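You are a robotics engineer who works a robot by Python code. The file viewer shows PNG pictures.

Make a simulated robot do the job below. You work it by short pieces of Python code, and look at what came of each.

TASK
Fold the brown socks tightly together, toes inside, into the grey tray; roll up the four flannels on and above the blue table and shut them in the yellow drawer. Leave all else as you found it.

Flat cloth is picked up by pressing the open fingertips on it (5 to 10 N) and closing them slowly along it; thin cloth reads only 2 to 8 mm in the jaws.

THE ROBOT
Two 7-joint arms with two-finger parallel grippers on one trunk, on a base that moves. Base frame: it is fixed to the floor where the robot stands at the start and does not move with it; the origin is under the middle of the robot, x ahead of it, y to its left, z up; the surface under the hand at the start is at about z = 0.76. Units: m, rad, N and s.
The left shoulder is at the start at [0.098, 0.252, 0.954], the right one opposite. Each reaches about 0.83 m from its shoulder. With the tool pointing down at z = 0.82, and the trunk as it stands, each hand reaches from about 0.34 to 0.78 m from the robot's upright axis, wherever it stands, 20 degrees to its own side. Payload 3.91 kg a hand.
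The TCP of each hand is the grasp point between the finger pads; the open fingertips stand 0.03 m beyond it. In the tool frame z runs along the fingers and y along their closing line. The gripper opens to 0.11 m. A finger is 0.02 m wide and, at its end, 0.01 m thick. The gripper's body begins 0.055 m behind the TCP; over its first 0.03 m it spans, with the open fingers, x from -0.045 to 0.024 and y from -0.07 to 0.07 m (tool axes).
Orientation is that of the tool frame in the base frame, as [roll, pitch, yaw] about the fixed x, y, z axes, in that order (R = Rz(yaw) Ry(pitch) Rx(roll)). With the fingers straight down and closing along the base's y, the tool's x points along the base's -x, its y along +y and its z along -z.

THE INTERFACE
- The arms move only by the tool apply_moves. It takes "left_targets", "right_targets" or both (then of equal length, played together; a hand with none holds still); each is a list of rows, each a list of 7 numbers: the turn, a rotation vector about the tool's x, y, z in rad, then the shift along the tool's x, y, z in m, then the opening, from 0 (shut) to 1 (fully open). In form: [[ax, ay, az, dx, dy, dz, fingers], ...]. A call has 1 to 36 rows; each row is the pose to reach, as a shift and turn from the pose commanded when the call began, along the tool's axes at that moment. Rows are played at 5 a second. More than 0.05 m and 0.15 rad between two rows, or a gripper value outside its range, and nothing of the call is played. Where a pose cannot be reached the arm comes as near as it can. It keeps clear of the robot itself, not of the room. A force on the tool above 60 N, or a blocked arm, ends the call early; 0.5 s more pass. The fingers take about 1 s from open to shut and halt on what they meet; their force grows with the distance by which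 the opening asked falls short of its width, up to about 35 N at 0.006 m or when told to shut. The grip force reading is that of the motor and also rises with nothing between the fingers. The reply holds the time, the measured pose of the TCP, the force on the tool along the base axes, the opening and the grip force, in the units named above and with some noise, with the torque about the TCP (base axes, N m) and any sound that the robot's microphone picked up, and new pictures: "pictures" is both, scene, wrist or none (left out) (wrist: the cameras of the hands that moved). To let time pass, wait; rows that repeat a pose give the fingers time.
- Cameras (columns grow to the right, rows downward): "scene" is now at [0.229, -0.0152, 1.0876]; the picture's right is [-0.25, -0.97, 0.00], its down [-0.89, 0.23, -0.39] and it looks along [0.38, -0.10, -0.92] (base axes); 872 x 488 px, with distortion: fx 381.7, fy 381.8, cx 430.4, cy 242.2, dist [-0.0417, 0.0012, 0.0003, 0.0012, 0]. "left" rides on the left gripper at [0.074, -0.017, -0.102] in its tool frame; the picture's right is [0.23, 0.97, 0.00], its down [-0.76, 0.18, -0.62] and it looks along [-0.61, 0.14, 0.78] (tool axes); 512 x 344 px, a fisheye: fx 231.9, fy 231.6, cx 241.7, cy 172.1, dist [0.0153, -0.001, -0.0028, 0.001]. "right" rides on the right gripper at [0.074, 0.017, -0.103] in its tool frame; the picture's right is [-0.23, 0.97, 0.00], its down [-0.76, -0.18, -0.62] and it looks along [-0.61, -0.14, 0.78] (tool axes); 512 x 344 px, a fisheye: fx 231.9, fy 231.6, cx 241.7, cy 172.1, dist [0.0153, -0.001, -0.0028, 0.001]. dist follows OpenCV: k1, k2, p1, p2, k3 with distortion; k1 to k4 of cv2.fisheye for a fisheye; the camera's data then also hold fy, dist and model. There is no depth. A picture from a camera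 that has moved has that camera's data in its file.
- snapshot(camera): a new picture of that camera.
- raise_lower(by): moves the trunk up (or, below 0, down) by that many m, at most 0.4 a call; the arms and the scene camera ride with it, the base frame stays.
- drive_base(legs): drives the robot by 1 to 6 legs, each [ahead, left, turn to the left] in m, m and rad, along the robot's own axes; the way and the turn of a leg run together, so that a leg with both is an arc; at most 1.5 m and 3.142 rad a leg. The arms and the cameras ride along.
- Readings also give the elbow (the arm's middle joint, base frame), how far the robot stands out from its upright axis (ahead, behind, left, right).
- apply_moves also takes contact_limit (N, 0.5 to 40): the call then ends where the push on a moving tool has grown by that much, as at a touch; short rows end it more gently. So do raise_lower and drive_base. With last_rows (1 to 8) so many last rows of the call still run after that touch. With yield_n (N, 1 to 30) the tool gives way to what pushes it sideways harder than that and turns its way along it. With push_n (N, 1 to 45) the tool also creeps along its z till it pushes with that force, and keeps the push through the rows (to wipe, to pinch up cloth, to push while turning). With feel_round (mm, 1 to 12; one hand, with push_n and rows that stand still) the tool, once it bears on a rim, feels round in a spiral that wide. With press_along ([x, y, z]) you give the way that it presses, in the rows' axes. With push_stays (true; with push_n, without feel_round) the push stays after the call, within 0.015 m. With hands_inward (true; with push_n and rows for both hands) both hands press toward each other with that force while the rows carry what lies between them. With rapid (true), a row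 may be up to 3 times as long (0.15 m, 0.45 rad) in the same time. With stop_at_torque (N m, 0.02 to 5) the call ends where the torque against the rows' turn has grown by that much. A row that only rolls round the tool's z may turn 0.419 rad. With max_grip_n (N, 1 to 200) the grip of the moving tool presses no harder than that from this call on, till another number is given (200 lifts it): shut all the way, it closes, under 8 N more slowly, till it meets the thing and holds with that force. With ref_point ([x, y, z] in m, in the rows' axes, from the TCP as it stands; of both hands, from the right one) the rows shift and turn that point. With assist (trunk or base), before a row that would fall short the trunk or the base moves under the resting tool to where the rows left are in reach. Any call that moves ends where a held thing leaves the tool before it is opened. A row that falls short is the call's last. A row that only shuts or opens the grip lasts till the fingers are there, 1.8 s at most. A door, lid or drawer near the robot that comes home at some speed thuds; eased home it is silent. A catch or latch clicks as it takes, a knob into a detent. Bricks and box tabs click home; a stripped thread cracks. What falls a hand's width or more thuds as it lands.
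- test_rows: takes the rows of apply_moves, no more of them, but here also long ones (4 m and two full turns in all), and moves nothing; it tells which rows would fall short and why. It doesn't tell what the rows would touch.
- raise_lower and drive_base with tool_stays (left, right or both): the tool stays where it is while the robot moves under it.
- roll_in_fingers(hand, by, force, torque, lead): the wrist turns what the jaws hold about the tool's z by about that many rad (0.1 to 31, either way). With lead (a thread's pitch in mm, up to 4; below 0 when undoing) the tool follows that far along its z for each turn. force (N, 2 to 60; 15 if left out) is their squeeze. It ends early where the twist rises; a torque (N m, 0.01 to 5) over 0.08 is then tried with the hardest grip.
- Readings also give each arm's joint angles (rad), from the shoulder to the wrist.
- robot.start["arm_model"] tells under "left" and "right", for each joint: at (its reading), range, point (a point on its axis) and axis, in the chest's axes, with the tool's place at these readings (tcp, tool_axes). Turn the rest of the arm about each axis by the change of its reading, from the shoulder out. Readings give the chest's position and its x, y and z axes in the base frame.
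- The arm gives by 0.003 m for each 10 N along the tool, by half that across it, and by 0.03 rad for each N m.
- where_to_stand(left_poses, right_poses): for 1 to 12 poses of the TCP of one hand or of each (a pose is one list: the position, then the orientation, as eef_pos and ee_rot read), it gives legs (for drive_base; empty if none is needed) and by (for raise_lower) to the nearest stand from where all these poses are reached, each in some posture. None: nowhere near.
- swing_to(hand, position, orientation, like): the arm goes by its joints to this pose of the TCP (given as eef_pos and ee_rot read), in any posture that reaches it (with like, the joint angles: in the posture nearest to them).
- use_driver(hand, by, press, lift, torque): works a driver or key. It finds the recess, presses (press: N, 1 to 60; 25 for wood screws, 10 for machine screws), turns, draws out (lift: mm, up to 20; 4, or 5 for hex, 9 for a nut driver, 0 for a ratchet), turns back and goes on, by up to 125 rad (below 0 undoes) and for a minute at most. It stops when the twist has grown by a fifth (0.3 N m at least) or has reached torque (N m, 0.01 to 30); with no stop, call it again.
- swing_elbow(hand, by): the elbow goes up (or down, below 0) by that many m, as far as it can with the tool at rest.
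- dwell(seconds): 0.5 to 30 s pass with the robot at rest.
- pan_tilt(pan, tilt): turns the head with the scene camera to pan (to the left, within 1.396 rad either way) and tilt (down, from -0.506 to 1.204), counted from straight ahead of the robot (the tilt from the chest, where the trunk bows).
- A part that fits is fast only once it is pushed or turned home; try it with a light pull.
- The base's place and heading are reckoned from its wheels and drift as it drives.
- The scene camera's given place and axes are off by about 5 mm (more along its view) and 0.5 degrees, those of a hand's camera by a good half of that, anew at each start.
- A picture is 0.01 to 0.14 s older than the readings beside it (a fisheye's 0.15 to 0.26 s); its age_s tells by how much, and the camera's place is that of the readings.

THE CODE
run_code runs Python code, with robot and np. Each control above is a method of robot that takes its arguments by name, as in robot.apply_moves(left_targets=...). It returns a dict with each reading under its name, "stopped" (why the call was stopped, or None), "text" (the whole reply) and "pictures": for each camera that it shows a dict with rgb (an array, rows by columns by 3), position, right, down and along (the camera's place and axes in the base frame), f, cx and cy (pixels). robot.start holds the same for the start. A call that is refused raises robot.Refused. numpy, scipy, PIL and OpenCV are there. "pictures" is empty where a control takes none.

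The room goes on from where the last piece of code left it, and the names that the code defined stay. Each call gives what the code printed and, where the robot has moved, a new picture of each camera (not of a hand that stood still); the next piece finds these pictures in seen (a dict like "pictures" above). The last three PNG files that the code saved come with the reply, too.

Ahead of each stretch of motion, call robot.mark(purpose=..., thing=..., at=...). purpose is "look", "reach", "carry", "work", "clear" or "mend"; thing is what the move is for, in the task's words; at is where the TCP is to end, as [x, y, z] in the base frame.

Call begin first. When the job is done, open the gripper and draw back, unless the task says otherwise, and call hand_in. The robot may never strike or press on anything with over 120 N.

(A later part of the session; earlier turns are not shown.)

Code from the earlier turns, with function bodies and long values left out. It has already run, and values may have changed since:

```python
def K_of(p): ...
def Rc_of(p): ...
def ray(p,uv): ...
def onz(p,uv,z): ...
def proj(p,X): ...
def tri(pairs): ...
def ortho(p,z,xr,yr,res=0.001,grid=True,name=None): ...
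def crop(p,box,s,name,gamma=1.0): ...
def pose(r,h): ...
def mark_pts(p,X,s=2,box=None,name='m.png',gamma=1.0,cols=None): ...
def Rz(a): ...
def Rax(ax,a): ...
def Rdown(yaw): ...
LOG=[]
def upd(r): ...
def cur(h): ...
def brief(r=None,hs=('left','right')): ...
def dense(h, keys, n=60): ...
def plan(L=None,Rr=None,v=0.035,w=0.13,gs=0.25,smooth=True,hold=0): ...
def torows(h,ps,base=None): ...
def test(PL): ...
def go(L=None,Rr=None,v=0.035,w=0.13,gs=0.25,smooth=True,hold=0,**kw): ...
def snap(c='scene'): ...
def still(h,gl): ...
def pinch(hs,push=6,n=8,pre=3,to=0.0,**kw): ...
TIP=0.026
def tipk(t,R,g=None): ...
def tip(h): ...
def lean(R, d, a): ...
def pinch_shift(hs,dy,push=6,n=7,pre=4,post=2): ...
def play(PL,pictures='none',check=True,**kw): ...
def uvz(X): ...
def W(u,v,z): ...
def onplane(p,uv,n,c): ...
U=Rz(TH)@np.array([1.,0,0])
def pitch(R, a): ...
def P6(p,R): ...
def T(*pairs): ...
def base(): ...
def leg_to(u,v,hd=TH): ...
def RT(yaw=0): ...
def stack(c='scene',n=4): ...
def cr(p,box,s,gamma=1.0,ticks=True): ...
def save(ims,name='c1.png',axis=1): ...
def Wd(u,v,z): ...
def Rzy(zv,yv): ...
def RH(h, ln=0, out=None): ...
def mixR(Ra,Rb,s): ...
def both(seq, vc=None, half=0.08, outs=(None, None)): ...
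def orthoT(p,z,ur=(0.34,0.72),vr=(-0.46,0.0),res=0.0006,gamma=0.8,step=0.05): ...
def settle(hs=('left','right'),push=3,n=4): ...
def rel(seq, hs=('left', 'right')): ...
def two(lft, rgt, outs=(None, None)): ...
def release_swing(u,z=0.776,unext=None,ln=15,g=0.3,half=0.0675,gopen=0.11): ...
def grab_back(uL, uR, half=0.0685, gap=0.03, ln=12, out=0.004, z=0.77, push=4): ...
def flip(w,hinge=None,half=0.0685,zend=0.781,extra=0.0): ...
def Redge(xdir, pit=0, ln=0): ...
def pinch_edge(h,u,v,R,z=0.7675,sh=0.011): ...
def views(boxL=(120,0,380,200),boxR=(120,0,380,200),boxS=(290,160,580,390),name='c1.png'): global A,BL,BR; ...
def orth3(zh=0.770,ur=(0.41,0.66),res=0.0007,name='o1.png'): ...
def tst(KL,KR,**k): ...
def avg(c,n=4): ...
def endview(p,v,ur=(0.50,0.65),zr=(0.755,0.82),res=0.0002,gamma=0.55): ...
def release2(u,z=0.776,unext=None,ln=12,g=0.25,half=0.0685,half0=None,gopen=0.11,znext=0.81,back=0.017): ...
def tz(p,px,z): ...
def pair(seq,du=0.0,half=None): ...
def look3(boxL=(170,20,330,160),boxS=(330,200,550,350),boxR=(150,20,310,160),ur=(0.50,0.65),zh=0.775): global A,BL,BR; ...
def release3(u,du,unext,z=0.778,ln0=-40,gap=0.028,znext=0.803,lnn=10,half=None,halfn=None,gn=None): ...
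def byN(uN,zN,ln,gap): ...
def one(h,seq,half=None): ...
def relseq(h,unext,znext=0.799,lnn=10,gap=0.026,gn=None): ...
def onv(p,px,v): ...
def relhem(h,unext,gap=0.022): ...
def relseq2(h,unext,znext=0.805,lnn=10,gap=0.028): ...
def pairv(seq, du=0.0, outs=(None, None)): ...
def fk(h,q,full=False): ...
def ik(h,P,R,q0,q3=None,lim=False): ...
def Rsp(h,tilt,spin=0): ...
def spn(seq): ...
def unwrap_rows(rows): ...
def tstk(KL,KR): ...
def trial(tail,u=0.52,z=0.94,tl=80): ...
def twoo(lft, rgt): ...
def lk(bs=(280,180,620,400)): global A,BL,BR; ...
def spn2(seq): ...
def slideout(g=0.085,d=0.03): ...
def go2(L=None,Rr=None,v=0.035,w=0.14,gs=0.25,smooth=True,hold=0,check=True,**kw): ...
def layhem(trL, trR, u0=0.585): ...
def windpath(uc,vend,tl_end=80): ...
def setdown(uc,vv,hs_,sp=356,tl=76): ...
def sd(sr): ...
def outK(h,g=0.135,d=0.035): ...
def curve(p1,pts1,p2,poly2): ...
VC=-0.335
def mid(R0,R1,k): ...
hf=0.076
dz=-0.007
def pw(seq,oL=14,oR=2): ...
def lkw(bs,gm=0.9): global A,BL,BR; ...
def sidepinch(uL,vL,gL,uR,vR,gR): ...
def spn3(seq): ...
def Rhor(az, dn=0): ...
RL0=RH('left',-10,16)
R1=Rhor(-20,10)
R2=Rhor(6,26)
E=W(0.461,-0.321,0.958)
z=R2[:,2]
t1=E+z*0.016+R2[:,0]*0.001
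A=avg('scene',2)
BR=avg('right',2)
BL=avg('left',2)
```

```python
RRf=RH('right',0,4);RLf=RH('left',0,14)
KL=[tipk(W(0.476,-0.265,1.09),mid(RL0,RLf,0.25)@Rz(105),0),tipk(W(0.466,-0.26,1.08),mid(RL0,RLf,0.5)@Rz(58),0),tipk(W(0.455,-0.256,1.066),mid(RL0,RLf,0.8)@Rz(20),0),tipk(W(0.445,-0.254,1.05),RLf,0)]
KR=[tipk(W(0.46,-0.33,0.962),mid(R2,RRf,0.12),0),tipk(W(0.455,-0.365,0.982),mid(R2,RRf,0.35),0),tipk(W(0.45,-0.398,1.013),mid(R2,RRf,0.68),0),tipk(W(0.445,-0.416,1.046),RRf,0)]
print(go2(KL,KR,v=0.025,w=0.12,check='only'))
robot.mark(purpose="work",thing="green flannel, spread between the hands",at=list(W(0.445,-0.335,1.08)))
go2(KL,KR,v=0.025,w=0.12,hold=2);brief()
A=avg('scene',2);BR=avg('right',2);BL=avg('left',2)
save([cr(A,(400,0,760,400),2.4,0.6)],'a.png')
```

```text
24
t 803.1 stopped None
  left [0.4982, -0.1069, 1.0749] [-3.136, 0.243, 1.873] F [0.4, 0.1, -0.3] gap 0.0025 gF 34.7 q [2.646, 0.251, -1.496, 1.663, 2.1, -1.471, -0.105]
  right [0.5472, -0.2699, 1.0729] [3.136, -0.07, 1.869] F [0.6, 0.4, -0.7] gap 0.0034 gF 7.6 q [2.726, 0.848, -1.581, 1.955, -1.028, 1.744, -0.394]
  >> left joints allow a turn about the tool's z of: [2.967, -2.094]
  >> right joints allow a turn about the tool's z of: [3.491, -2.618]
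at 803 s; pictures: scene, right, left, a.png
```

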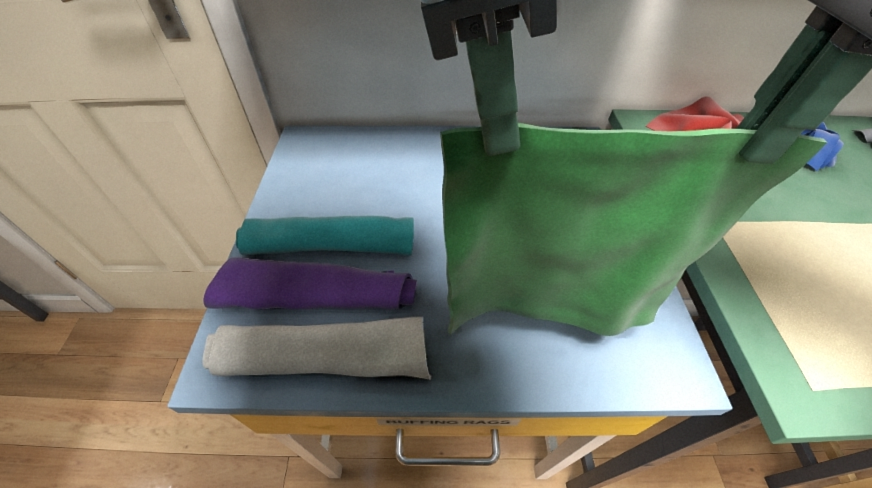

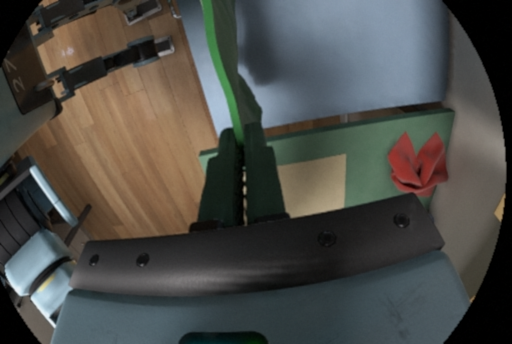

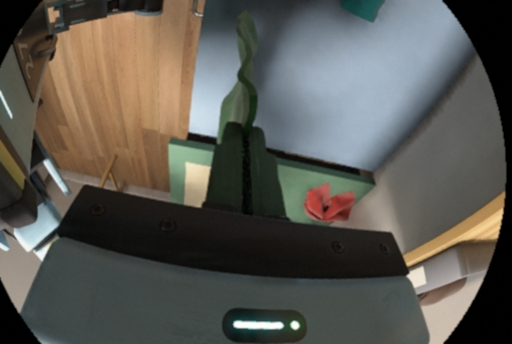

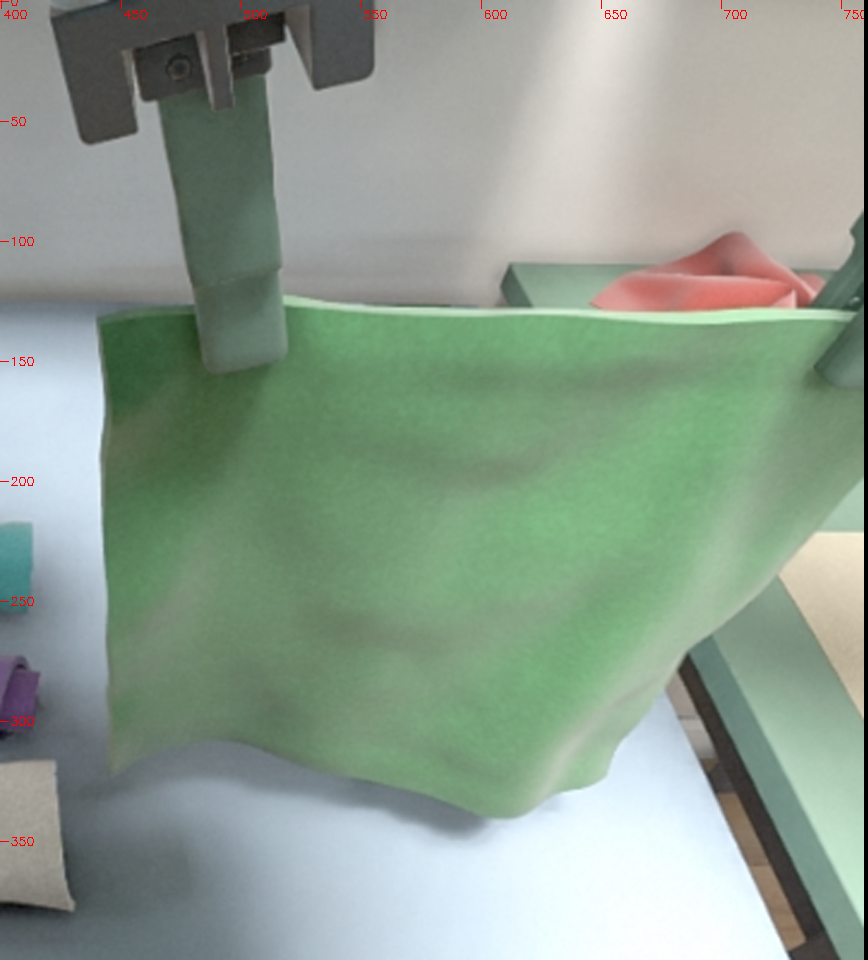

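```python
def onu(p,px,u):
    o=np.array(p['position']);d=np.ravel(ray(p,px));d=d[-3:];s=(u-o@U)/(d@U);return np.round(uvz(o+s*d),4)
for px in[(441,133),(520,125),(600,130),(740,131),(826,140),(447,322),(653,322),(610,340)]: print(px,onu(A,px,0.448))
print(uvz(tip('left')),uvz(tip('right')),VC,hf,dz)
print(T((A,(447,322)),(BL,(245,12))))
print(tz(A,(431,378),0.772),tz(A,(425,318),0.80),tz(A,(417,290),0.79),tz(A,(413,235),0.795))
```

```text
(441, 133) [ 0.448  -0.2172  1.0632]
(520, 125) [ 0.448  -0.2659  1.0693]
(600, 130) [ 0.448  -0.3168  1.0663]
(740, 131) [ 0.448  -0.4073  1.0675]
(826, 140) [ 0.448  -0.4706  1.0625]
(447, 322) [ 0.448  -0.2293  0.8147]
(653, 322) [ 0.448  -0.4648  0.8145]
(610, 340) [ 0.448  -0.4318  0.7684]
[ 0.4451 -0.2541  1.0497] [ 0.4445 -0.4163  1.047 ] -0.335 0.076 -0.007
(array([ 0.4311, -0.2255,  0.8445]), [array([-2.4,  1. ]), array([0.2, 1.9])])
[ 0.3996 -0.2114  0.772 ] [ 0.4609 -0.2041  0.8   ] [ 0.5063 -0.1931  0.79  ] [ 0.5946 -0.1852  0.795 ]
at 803 s; pictures: none, as the robot has not moved
```

```python
VC=-0.348;hf=0.0805;dz=-0.003
KL,KR=pw([(0.39,1.022,0,0),(0.34,1.005,0,0),(0.31,0.980,2,0),(0.315,0.960,3,0),(0.36,0.957,0,0),(0.44,0.958,-4,0),(0.52,0.959,-8,0),(0.585,0.961,-12,0)],14,4)
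print(go2(KL,KR,v=0.018,check='only'))
robot.mark(purpose="work",thing="green flannel, hem laid on the table",at=list(W(0.585,VC,0.99)))
go2(KL,KR,v=0.018,hold=2);brief()
lk((400,120,760,400))
```

```text
26
t 810.5 stopped None
  left [0.6308, -0.0804, 0.9866] [2.923, 0.237, 1.818] F [0.1, 0.2, -0.7] gap 0.0025 gF 35.0 q [2.463, 0.161, -1.623, 1.412, 1.752, -1.319, -0.335]
  right [0.6804, -0.2415, 0.9821] [2.936, -0.068, 1.883] F [-0.2, 0.4, -0.4] gap 0.0034 gF 8.2 q [2.421, 0.789, -1.56, 1.742, -1.478, 1.56, -0.611]
  >> left joints allow a turn about the tool's z of: [2.618, -3.665]
  >> right joints allow a turn about the tool's z of: [3.665, -2.269]
at 811 s; pictures: scene, right, left, c1.png, a.png
```

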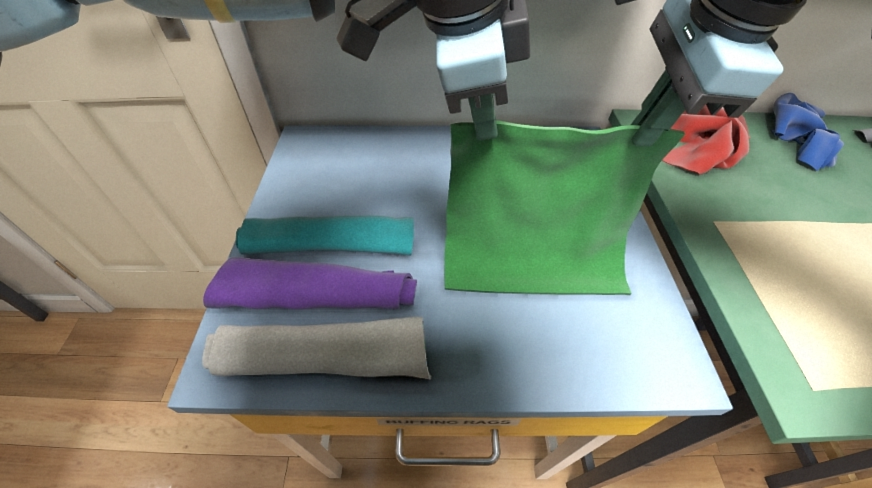

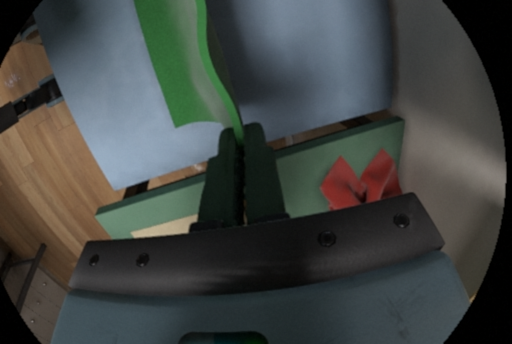

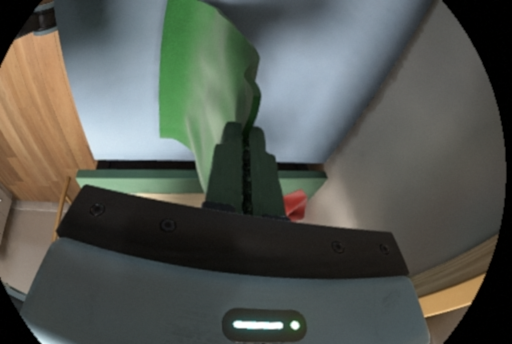

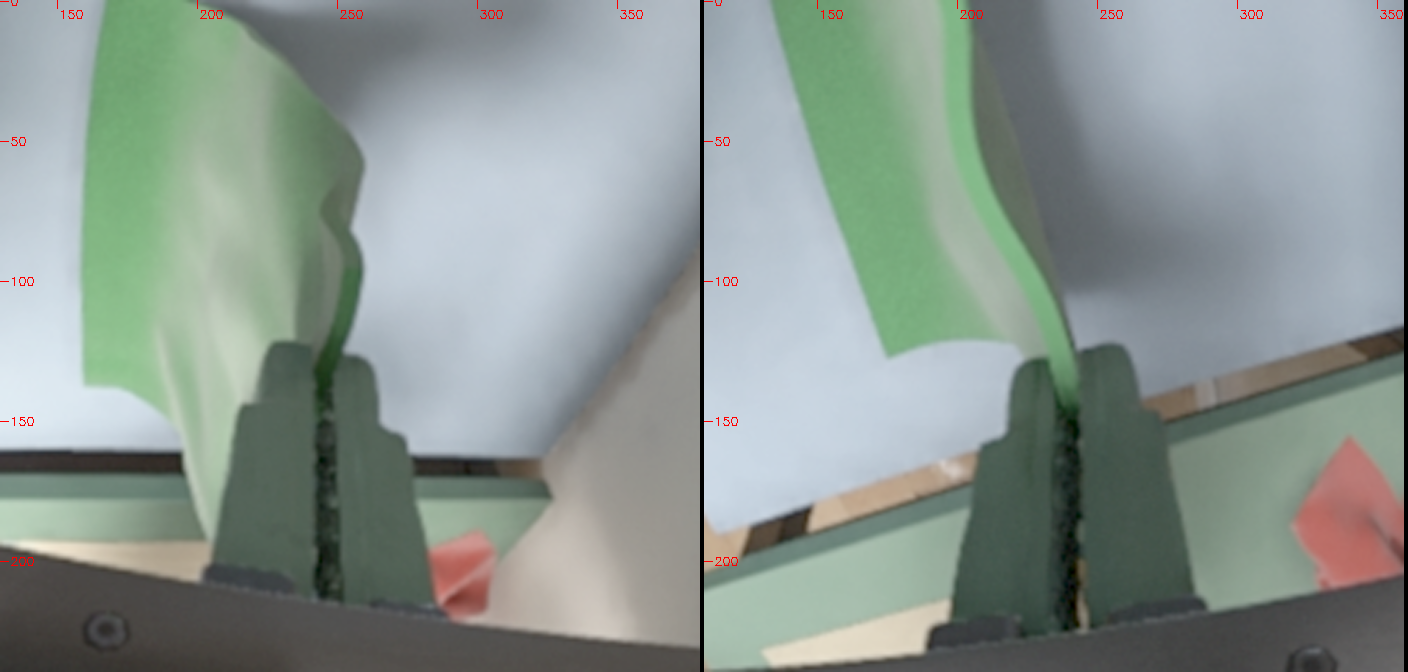

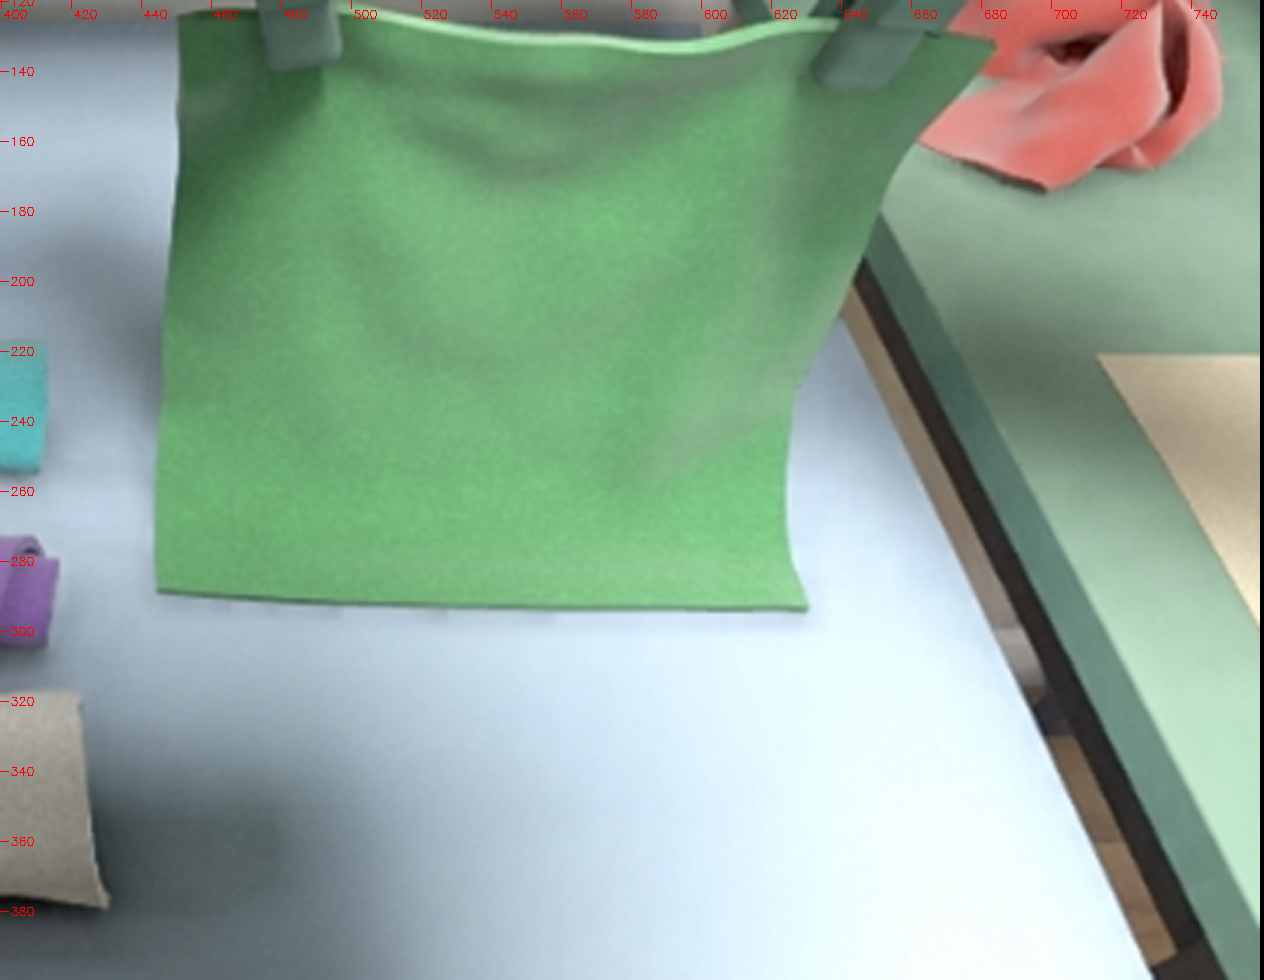

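```python
print(tz(A,(444,289),0.772),tz(A,(630,293),0.772),tz(BR,(176,126),0.766),tz(BL,(159,137),0.766),tz(BL,(167,1),0.766))
print(uvz(tip('left')),uvz(tip('right')))
for l in LOG[-400:]:
    pass
import re
print(layhem(0.058,0.062))
```

```text
[ 0.5193 -0.2282  0.772 ] [ 0.5135 -0.4764  0.772 ] [ 0.5116 -0.4673  0.766 ] [ 0.5096 -0.4668  0.766 ] [ 0.517  -0.2316  0.766 ]
[ 0.5851 -0.2675  0.9619] [ 0.5853 -0.4281  0.9567]
([(np.float64(0.547924009820981), np.float64(-0.26754587810429664), np.float64(0.9556750050442758), -11, 0), (np.float64(0.4974955507642973), np.float64(-0.26754587810429664), np.float64(0.9292904296102655), -9, 0), (np.float64(0.46320991139317474), np.float64(-0.26754587810429664), np.float64(0.902034045987592), -6, 0), (np.float64(0.42278145233649095), np.float64(-0.26754587810429664), np.float64(0.8576494705535818), -4, 0), (np.float64(0.39335299327980716), np.float64(-0.26754587810429664), 0.812, -3, 0), (np.float64(0.37935299327980715), np.float64(-0.26754587810429664), 0.787, -4, 0), (np.float64(0.37735299327980715), np.float64(-0.26754587810429664), 0.785, -4, 0.14), (np.float64(0.38135299327980715), np.float64(-0.26754587810429664), 0.8, -3, 0.24), (np.float64(0.40435299327980717), np.float64(-0.26354587810429664), 0.826, 0, 0.27)], [(np.float64(0.5483217443783435), np.float64(-0.4280658255690705), np.float64(0.9539624962762829), -11, 0), (np.float64(0.4982598306731469), np.float64(-0.4280658255690705), np.float64(0.9279058480531649), -9, 0), (np.float64(0.4642185548696824), np.float64(-0.4280658255690705), np.float64(0.9008680825710862), -6, 0), (np.float64(0.42415664116448565), np.float64(-0.4280658255690705), np.float64(0.8568114343479682), -4, 0), (np.float64(0.39509472745928903), np.float64(-0.4280658255690705), 0.812, -3, 0), (np.float64(0.381094727459289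), np.float64(-0.4280658255690705), 0.787, -4, 0), (np.float64(0.379094727459289), np.float64(-0.4280658255690705), 0.785, -4, 0.14), (np.float64(0.383094727459289), np.float64(-0.4280658255690705), 0.8, -3, 0.24), (np.float64(0.40609472745928904), np.float64(-0.4320658255690705), 0.826, 0, 0.27)])
at 811 s; pictures: none, as the robot has not moved
```

```python
import linecache
ks=[k for k in linecache.cache if not k.endswith('.py') or 'piece' in k or 'cell' in k]
src={k:''.join(linecache.cache[k][2]) for k in ks if len(linecache.cache[k])==4}
kk=list(src)
o=curve(BL,[(167,1),(205,1),(218,10),(232,22),(245,37),(256,50),(259,62),(252,78)],A,[(444,289),(444,270),(445,240),(447,205),(450,170),(451,150),(451,124)])
print()
o=curve(A,[(630,293),(626,280),(624,262),(625,245),(627,232),(635,216)],BR,[(176,126),(186,123),(196,121),(208,121),(219,123),(226,127)])
o=curve(A,[(630,293),(626,280),(624,262),(625,245),(627,232),(635,216),(645,198)],BL,[(159,137),(170,138),(180,142),(190,150),(195,163),(200,180),(205,193)])
for k in kk:
    if 'layhem(' in src[k] and k!=kk[-1]: print(k,[l for l in src[k].split('\n') if 'layhem(' in l or 'sidepinch(' in l])
print([ (k,l) for k in kk for l in src[k].split('\n') if l.startswith('sidepinch(')])
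```

```text
(167, 1) [444. 285.] [ 0.5186 -0.2279  0.7823]
(205, 1) [444. 269.] [ 0.5625 -0.2295  0.7584]
(218, 10) [445. 243.] [ 0.5759 -0.2296  0.7992]
(232, 22) [446. 218.] [ 0.5871 -0.2305  0.8369]
(245, 37) [448. 194.] [ 0.5941 -0.2317  0.8732]
(256, 50) [449. 178.] [ 0.5993 -0.2328  0.8964]
(259, 62) [450. 165.] [ 0.597  -0.2329  0.9179]
(252, 78) [451. 153.] [ 0.5868 -0.2324  0.9431]

(630, 293) [226. 127.] [ 0.5826 -0.5381  0.6631]
(626, 280) [226. 127.] [ 0.5828 -0.5199  0.7008]
(624, 262) [226. 127.] [ 0.5821 -0.4991  0.7493]
(625, 245) [226. 127.] [ 0.581  -0.4833  0.7907]
(627, 232) [226. 127.] [ 0.58   -0.4731  0.8195]
(635, 216) [226. 127.] [ 0.5778 -0.4643  0.853 ]
(630, 293) [172. 139.] [ 0.5317 -0.4942  0.743 ]
(626, 280) [179. 141.] [ 0.5453 -0.4877  0.756 ]
(624, 262) [187. 148.] [ 0.5612 -0.4814  0.7771]
(625, 245) [193. 157.] [ 0.5705 -0.4754  0.8033]
(627, 232) [196. 165.] [ 0.5749 -0.4709  0.8251]
(635, 216) [200. 179.] [ 0.5805 -0.4734  0.8506]
(645, 198) [205. 193.] [ 0.5883 -0.4788  0.8748]
code209 ['def layhem(trL,trR,u0=0.585):', 'L,R=layhem(0.0405,0.031);print(np.round(L,3),np.round(R,3))']
code231 ['L,R=layhem(0.043,0.056);print(np.round(R,3))']
code264 ['print(layhem(0.058,0.062))']
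[('code210', 'sidepinch(0.566,-0.2205,0.569,-0.451)'), ('code232', 'sidepinch(0.560,-0.222,0.034,0.5525,-0.446,0.036)')]
at 811 s; pictures: none, as the robot has not moved
```

```python
def layhem2(st,tr=0.043):
    base_=[(-0.035,-0.020,-11),(-0.079,-0.043,-9),(-0.109,-0.068,-6),(-0.143,-0.109,-4)];out=[]
    for (u,v,z),sg in zip(st,(1,-1)):
        d=tr-0.0405;Lb=(z-0.958)+d
        rows=[(u,v,z,-12,0)]+[(u+b[0]-Lb*k,v,z+b[1]+0.85*d*(1-k*0.6)-(z-0.958)*k*0.6,b[2],0) for b,k in zip(base_,(0.1,0.4,0.6,0.9))]
        ue=u-0.180-Lb*1.05
        rows+=[(ue+0.014,v,0.812,-3,0),(ue,v,0.787,-4,0),(ue-0.002,v,0.785,-4,0.14),(ue+0.002,v,0.80,-3,0.24),(ue+0.025,v+sg*0.004,0.826,0,0.27)]
        out.append(rows)
    return out
L,R=layhem2([(0.587,-0.2675,0.985),(0.587,-0.428,0.985)]);print(np.round(L,3))
KL,KR=two(L,R,outs=(14,4))
KL+=[tipk(W(0.515,-0.246,0.84),Rsp('left',8,25),0.29),tipk(W(0.563,-0.236,0.805),Rsp('left',8,0),0.29)]
KR+=[tipk(W(0.512,-0.45,0.84),Rsp('right',10,25),0.29),tipk(W(0.561,-0.46,0.805),Rsp('right',10,0),0.29)]
print(tst(KL,KR))
robot.mark(purpose="work",thing="green flannel",at=list(W(0.38,VC,0.81)))
go2(KL[:1],KR[:1],v=0.012)
A=avg('scene',2);save([cr(A,(400,200,700,340),3.5,0.7)],'a.png')
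```

```text
[[  0.587  -0.268   0.985 -12.      0.   ]
 [  0.549  -0.268   0.965 -11.      0.   ]
 [  0.496  -0.268   0.937  -9.      0.   ]
 [  0.46   -0.268   0.909  -6.      0.   ]
 [  0.417  -0.268   0.862  -4.      0.   ]
 [  0.39   -0.268   0.812  -3.      0.   ]
 [  0.376  -0.268   0.787  -4.      0.   ]
 [  0.374  -0.268   0.785  -4.      0.14 ]
 [  0.378  -0.268   0.8    -3.      0.24 ]
 [  0.401  -0.264   0.826   0.      0.27 ]]
(25, 'every row is in reach')
at 815 s; pictures: scene, right, left, a.png
```

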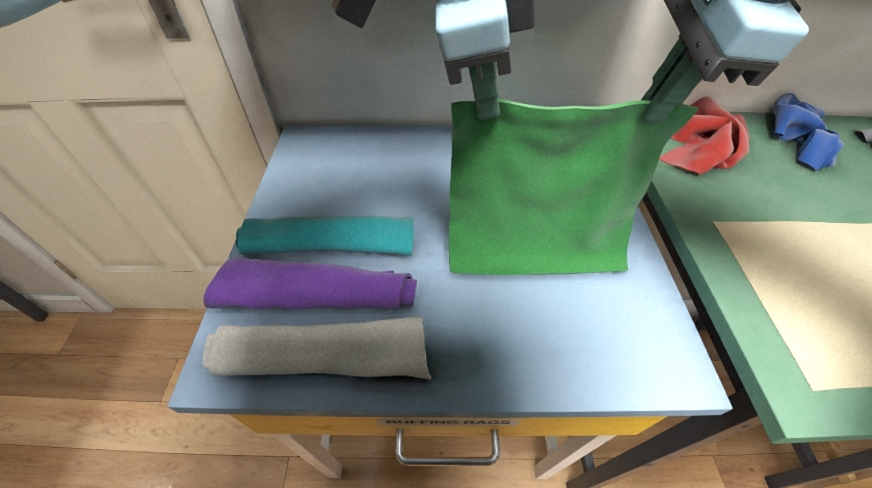

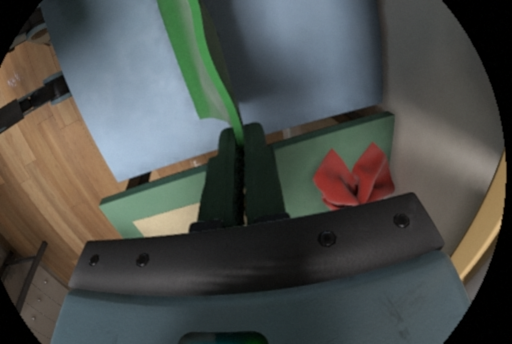

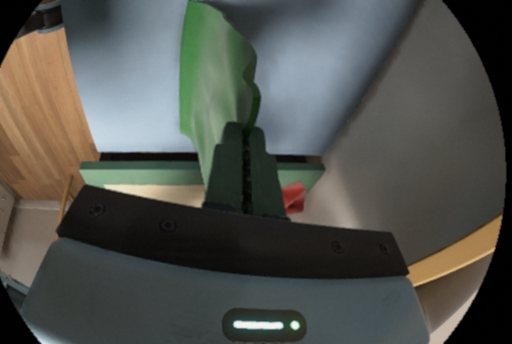

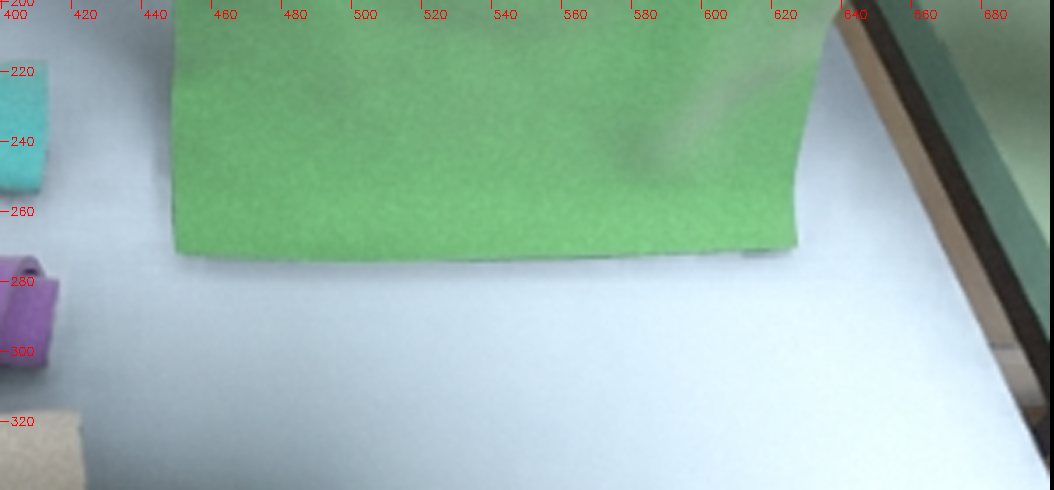

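```python
print(tz(A,(450,272),0.772),tz(A,(627,270),0.772))
KL[-2:]=[tipk(W(0.515,-0.252,0.84),Rsp('left',8,25),0.29),tipk(W(0.563,-0.244,0.805),Rsp('left',8,0),0.29)]
KR[-2:]=[tipk(W(0.512,-0.452,0.84),Rsp('right',10,25),0.29),tipk(W(0.563,-0.464,0.805),Rsp('right',10,0),0.29)]
robot.mark(purpose="work",thing="green flannel",at=list(W(0.376,VC,0.815)))
go2(KL[1:9],KR[1:9],v=0.016,gs=0.08)
robot.mark(purpose="reach",thing="side edges of the green flannel",at=list(W(0.563,VC,0.835)))
go2(KL[9:],KR[9:],v=0.03);brief()
lk((380,160,760,440))
vr=(VC-0.16,VC+0.14);ur=(0.34,0.62)
save([orthoT(BL,0.770,ur,vr,0.0006,0.6,0.02),orthoT(A,0.776,ur,vr,0.0006,0.7,0.02),orthoT(BR,0.770,ur,vr,0.0006,0.6,0.02)],'o1.png')
```

```text
[ 0.5473 -0.2371  0.772 ] [ 0.5515 -0.4849  0.772 ]
t 823.5 stopped None
  left [0.609, -0.0651, 0.8297] [3.005, 0.009, 0.293] F [0.0, 0.0, 0.1] gap 0.0328 gF 0.1 q [2.185, 0.147, -1.703, 1.374, 1.686, -1.328, -1.939]
  right [0.6744, -0.2829, 0.8299] [2.965, 0.002, -2.845] F [0.1, 0.3, 0.1] gap 0.0302 gF 0.0 q [2.128, 0.901, -1.621, 1.717, -1.475, 1.375, -2.335]
  >> left joints allow a turn about the tool's z of: [1.047, -5.061]
  >> right joints allow a turn about the tool's z of: [5.585, -0.524]
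at 823 s; pictures: scene, right, left, c1.png, a.png, o1.png
```

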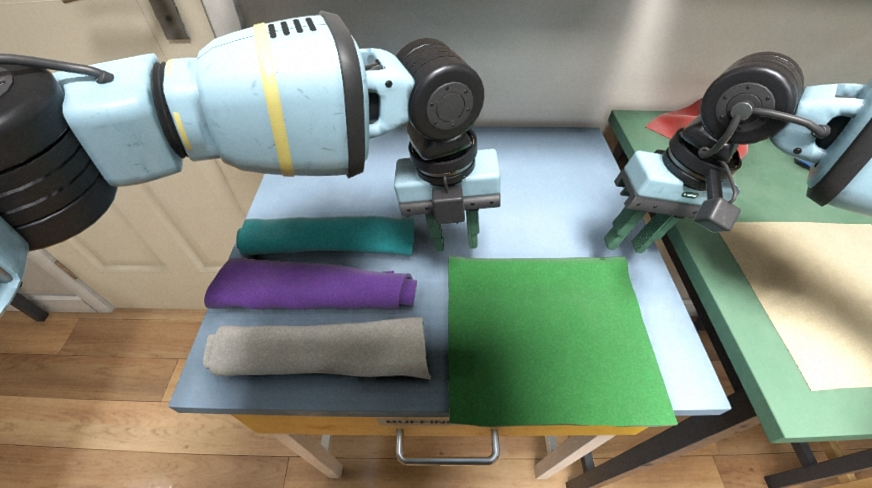

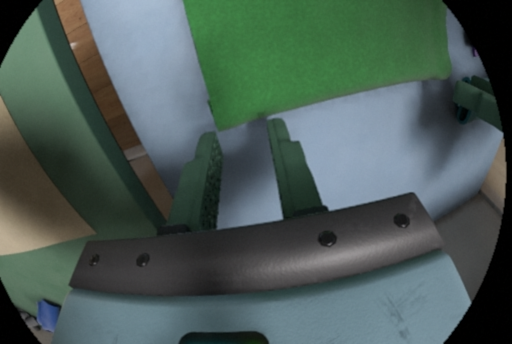

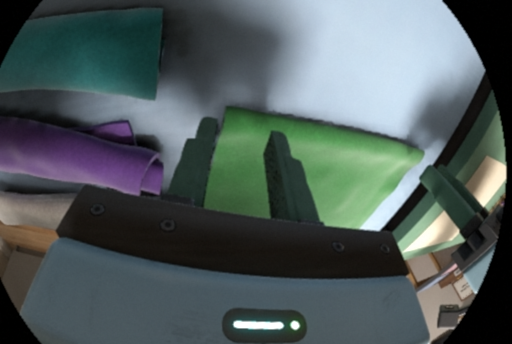

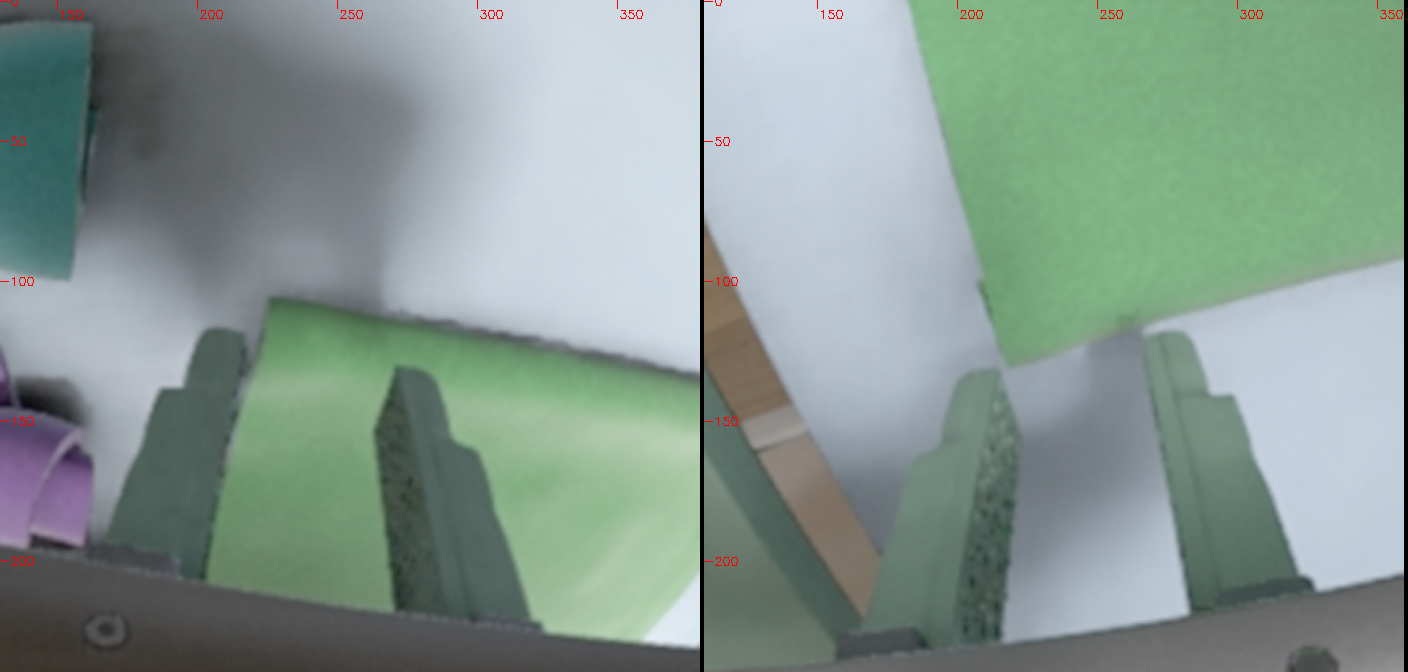

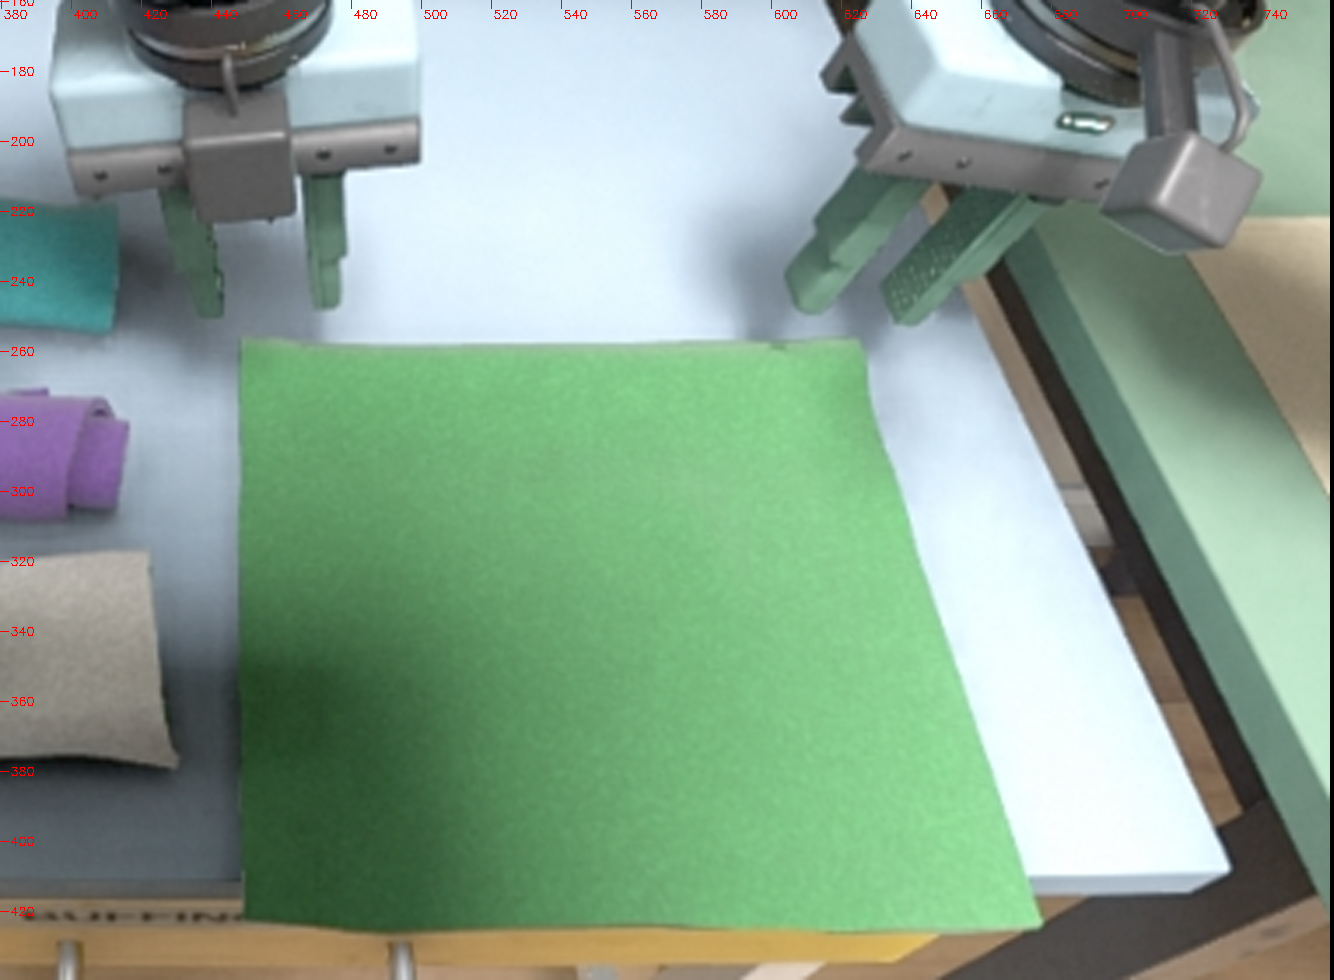

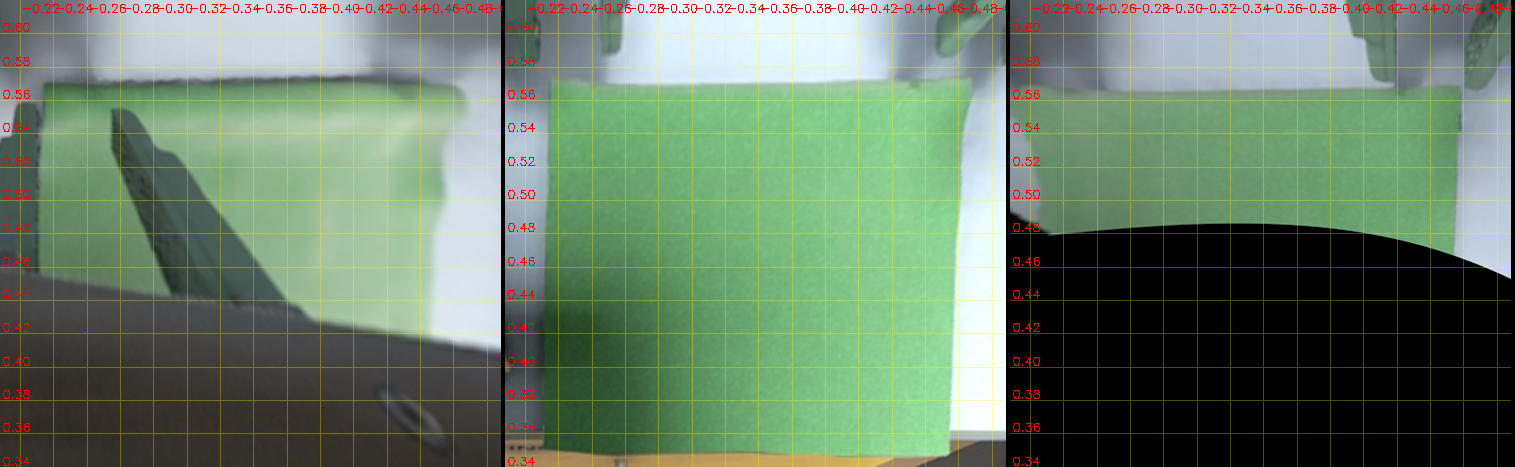

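```python
print(tz(BL,(226,106),0.768),tz(BL,(226,106),0.774),tz(BL,(219,133),0.772),tz(BR,(219,130),0.774),tz(BR,(219,130),0.770),tz(BR,(208,101),0.766),tz(BR,(208,101),0.77))
print(T((BL,(226,106)),(A,(449,256))),T((BR,(219,130)),(A,(625,257))),T((BR,(219,130)),(BL,(424,152))),T((BL,(226,106)),(BR,(449,79))))
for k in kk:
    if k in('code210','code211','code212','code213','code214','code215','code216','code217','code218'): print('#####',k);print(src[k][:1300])
```

```text
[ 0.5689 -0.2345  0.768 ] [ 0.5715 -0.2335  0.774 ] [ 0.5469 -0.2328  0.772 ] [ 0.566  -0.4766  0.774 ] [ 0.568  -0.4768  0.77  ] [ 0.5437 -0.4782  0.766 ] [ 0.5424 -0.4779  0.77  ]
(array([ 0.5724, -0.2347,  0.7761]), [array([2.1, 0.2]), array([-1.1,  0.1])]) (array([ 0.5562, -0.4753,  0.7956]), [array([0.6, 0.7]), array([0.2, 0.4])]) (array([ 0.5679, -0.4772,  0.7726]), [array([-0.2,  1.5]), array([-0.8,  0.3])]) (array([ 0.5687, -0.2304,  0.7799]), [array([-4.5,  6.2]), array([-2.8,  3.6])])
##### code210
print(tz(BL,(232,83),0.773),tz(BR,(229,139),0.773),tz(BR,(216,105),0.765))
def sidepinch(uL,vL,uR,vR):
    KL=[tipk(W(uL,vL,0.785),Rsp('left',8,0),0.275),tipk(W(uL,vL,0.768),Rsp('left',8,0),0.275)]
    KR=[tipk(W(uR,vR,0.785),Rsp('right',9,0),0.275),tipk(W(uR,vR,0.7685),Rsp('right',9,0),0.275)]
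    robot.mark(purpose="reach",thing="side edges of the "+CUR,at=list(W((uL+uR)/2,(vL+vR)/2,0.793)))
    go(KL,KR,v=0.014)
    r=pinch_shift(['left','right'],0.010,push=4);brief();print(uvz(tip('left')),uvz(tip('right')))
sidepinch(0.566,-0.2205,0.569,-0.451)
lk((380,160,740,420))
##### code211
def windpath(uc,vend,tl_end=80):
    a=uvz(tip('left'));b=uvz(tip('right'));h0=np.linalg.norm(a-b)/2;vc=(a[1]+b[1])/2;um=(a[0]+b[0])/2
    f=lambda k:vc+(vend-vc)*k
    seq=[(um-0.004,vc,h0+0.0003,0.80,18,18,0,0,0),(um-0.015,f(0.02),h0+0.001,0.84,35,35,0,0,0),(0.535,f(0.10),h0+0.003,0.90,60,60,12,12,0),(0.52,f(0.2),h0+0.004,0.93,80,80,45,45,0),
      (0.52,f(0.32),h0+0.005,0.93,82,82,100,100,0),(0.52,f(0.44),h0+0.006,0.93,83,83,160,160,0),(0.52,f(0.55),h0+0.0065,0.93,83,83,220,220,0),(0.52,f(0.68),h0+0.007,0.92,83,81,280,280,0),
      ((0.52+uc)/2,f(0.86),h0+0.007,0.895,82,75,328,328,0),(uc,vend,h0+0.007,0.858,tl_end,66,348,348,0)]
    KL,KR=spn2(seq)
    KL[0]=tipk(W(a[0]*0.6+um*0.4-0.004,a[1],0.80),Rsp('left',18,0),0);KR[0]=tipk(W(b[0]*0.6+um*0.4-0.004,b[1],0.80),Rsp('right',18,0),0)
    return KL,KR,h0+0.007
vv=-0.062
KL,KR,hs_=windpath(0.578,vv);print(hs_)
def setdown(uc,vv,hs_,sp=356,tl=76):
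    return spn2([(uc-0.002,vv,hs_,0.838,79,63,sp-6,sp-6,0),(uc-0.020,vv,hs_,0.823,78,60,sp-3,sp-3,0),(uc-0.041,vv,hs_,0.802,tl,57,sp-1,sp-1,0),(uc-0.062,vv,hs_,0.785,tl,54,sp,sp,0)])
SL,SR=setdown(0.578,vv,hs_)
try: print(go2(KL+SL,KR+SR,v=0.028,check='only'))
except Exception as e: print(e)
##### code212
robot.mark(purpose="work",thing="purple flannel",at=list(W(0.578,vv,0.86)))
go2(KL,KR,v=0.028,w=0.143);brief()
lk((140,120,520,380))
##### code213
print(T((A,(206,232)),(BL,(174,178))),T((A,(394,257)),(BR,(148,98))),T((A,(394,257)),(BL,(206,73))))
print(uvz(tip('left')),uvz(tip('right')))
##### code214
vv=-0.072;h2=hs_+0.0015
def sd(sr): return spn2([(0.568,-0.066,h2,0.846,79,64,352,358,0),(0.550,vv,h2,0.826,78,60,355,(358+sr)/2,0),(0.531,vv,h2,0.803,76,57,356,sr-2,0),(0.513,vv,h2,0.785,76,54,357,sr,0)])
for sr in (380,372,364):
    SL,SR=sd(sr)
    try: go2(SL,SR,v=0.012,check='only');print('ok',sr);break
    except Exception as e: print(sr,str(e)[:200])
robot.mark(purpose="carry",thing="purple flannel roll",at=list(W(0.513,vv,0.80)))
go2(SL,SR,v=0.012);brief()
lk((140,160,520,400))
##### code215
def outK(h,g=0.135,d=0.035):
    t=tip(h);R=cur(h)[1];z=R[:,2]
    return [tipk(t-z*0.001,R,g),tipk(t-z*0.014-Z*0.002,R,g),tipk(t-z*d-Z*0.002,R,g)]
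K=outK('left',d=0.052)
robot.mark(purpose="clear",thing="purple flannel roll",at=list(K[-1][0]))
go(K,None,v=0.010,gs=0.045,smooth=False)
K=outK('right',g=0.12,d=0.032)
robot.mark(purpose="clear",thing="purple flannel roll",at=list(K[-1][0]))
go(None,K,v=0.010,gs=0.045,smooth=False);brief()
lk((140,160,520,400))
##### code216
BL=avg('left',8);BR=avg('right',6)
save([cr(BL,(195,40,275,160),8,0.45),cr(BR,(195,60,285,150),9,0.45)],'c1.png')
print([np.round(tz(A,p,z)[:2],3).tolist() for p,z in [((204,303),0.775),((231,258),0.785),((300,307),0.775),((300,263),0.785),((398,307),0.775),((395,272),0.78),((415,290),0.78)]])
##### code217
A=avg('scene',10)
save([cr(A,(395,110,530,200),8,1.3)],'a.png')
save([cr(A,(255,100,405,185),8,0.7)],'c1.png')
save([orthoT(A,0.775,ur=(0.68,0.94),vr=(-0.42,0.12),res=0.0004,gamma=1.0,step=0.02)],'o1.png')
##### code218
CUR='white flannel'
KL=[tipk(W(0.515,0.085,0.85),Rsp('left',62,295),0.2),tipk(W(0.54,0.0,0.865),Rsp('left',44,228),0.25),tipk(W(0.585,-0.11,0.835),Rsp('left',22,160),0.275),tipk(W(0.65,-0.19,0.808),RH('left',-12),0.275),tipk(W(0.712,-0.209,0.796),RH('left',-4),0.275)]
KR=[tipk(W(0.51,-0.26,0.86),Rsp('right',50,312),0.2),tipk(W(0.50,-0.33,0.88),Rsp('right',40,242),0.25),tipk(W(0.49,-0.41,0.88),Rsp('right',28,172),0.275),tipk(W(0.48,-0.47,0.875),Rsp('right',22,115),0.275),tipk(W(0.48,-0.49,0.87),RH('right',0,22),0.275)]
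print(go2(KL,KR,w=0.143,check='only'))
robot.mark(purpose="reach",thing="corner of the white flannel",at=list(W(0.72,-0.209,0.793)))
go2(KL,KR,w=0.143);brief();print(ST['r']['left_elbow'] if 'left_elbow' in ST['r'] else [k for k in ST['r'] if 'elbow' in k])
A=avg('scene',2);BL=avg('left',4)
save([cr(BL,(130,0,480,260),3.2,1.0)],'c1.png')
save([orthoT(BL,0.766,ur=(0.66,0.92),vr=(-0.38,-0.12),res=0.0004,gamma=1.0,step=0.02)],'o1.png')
at 823 s; pictures: none, as the robot has not moved
```

```python
def trialE(uf,vv,tL,tR,sL,sR,sw=0.055):
    h=0.114
    seq=[(0.555,-0.355,0.108,0.77,0,8,8,0,0,0),(0.545,-0.35,0.109,0.84,0,35,35,0,0,0),(0.53,-0.345,0.111,0.905,0,60,60,12,12,0),(0.52,-0.33,0.112,0.94,0,82,82,45,45,0),
     (0.52,-0.33+(vv+0.33)*0.1,h,0.94,0,84,84,100,100,0),(0.52,-0.33+(vv+0.33)*0.2,h,0.94,0,84,84,165,165,0),(0.56,-0.33+(vv+0.33)*0.4,h,0.94,0,84,84,220,220,0),(0.62,-0.33+(vv+0.33)*0.6,h,0.92,0,82,80,275,275,0),
     (uf+sw-0.03,-0.33+(vv+0.33)*0.85,h,0.885,0,(tL+84)/2,(tR+82)/2,sL-35,sR-35,0),(uf+sw,vv,h,0.85,0,tL+8,tR+10,sL-10,sR-10,0),(uf+sw-0.012,vv,h,0.823,0,tL+4,tR+6,sL-4,sR-4,0),(uf+0.02,vv,h,0.802,0,tL+1,tR+3,sL-1,sR-1,0),(uf,vv,h,0.785,0,tL,tR,sL,sR,0)]
    KL,KR=spn3(seq);return tstk(KL,KR)
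for a in[(0.675,-0.25,57,54,356,356),(0.675,-0.25,57,54,340,340),(0.675,-0.06,76,54,350,350),(0.60,-0.325,45,52,356,356),(0.50,-0.335,45,48,356,356),(0.50,-0.335,45,48,356,378)]:
    print(a,trialE(*a)[:500],'\n')
print(tz(A,(713,222),0.816),tz(A,(772,441),0.816),tz(A,(612,111),0.816))
```

```text
(0.675, -0.25, 57, 54, 356, 356) every row is in reach 

(0.675, -0.25, 57, 54, 340, 340) every row is in reach 

(0.675, -0.06, 76, 54, 350, 350) left hand would fall short: row 10, 11, 12, 13 (row 10: the arm is stretched; short by 0.061 m and 1.501 rad; the last pose is in reach with the trunk moved by -0.15 m; with assist the robot looks for a place from which the rows are in reach) 

(0.6, -0.325, 45, 52, 356, 356) left hand would fall short: row 11, 12, 13 (row 11: joint 5, 7 at its end (1 is at the shoulder); short by 0.027 m and 0.559 rad; another posture of the arm reaches the last pose; with assist the robot looks for a place from which the rows are in reach) 

(0.5, -0.335, 45, 48, 356, 356) left hand would fall short: row 10, 11, 12, 13 (row 10: joint 5, 7 at its end (1 is at the shoulder); short by 0.005 m and 0.192 rad; another posture of the arm reaches the last pose; with assist the robot looks for a place from which the rows are in reach) 

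(0.5, -0.335, 45, 48, 356, 378) left hand would fall short: row 10, 11, 12, 13 (row 10: joint 5, 7 at its end (1 is at the shoulder); short by 0.005 m and 0.175 rad; another posture of the arm reaches the last pose; with assist the robot looks for a place from which the rows are in reach)
right hand would fall short: row 11, 12, 13 (row 11: joint 3, 7 at its end (1 is at the shoulder); short by 0.009 m and 0.175 rad; another posture of the arm reaches the last pose; with assist the robot looks for a place from which the rows a 

[ 0.6042 -0.6101  0.816 ] [ 0.3199 -0.5366  0.816 ] [ 0.8892 -0.5514  0.816 ]
at 823 s; pictures: scene
```

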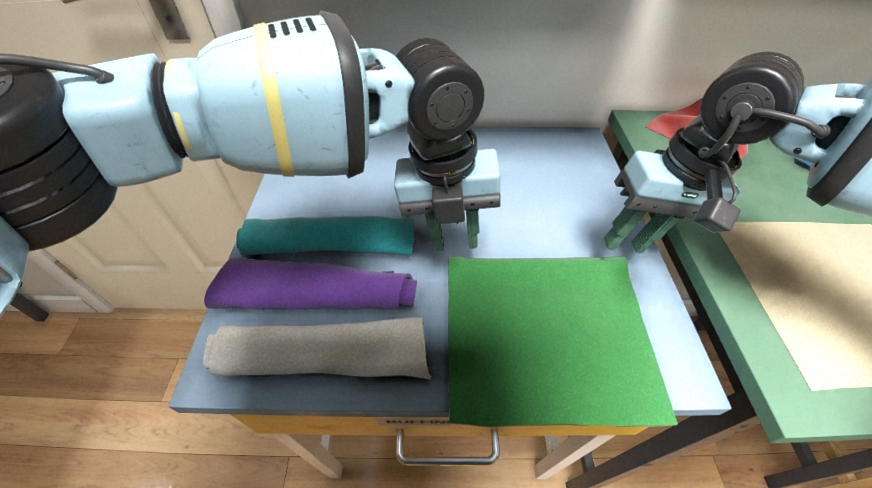

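```python
sidepinch(0.5575,-0.2435,0.032,0.5555,-0.4675,0.033)
lk((380,160,760,440))
```

```text
t 827.6 stopped None
  left [0.607, -0.077, 0.7931] [2.999, -0.004, 0.304] F [-0.7, 0.7, 4.2] gap 0.0045 gF 34.4 q [2.14, 0.12, -1.747, 1.368, 1.637, -1.258, -1.906]
  right [0.6657, -0.2766, 0.7923] [3.007, 0.002, -2.84] F [0.2, -0.5, 3.1] gap 0.0081 gF 34.0 q [2.098, 0.873, -1.684, 1.733, -1.541, 1.319, -2.292]
  >> left joints allow a turn about the tool's z of: [1.047, -4.887]
  >> right joints allow a turn about the tool's z of: [5.236, -0.698]
[ 0.5581 -0.2548  0.7674] [ 0.5558 -0.4557  0.7665]
at 828 s; pictures: scene, right, left, c1.png, a.png
```

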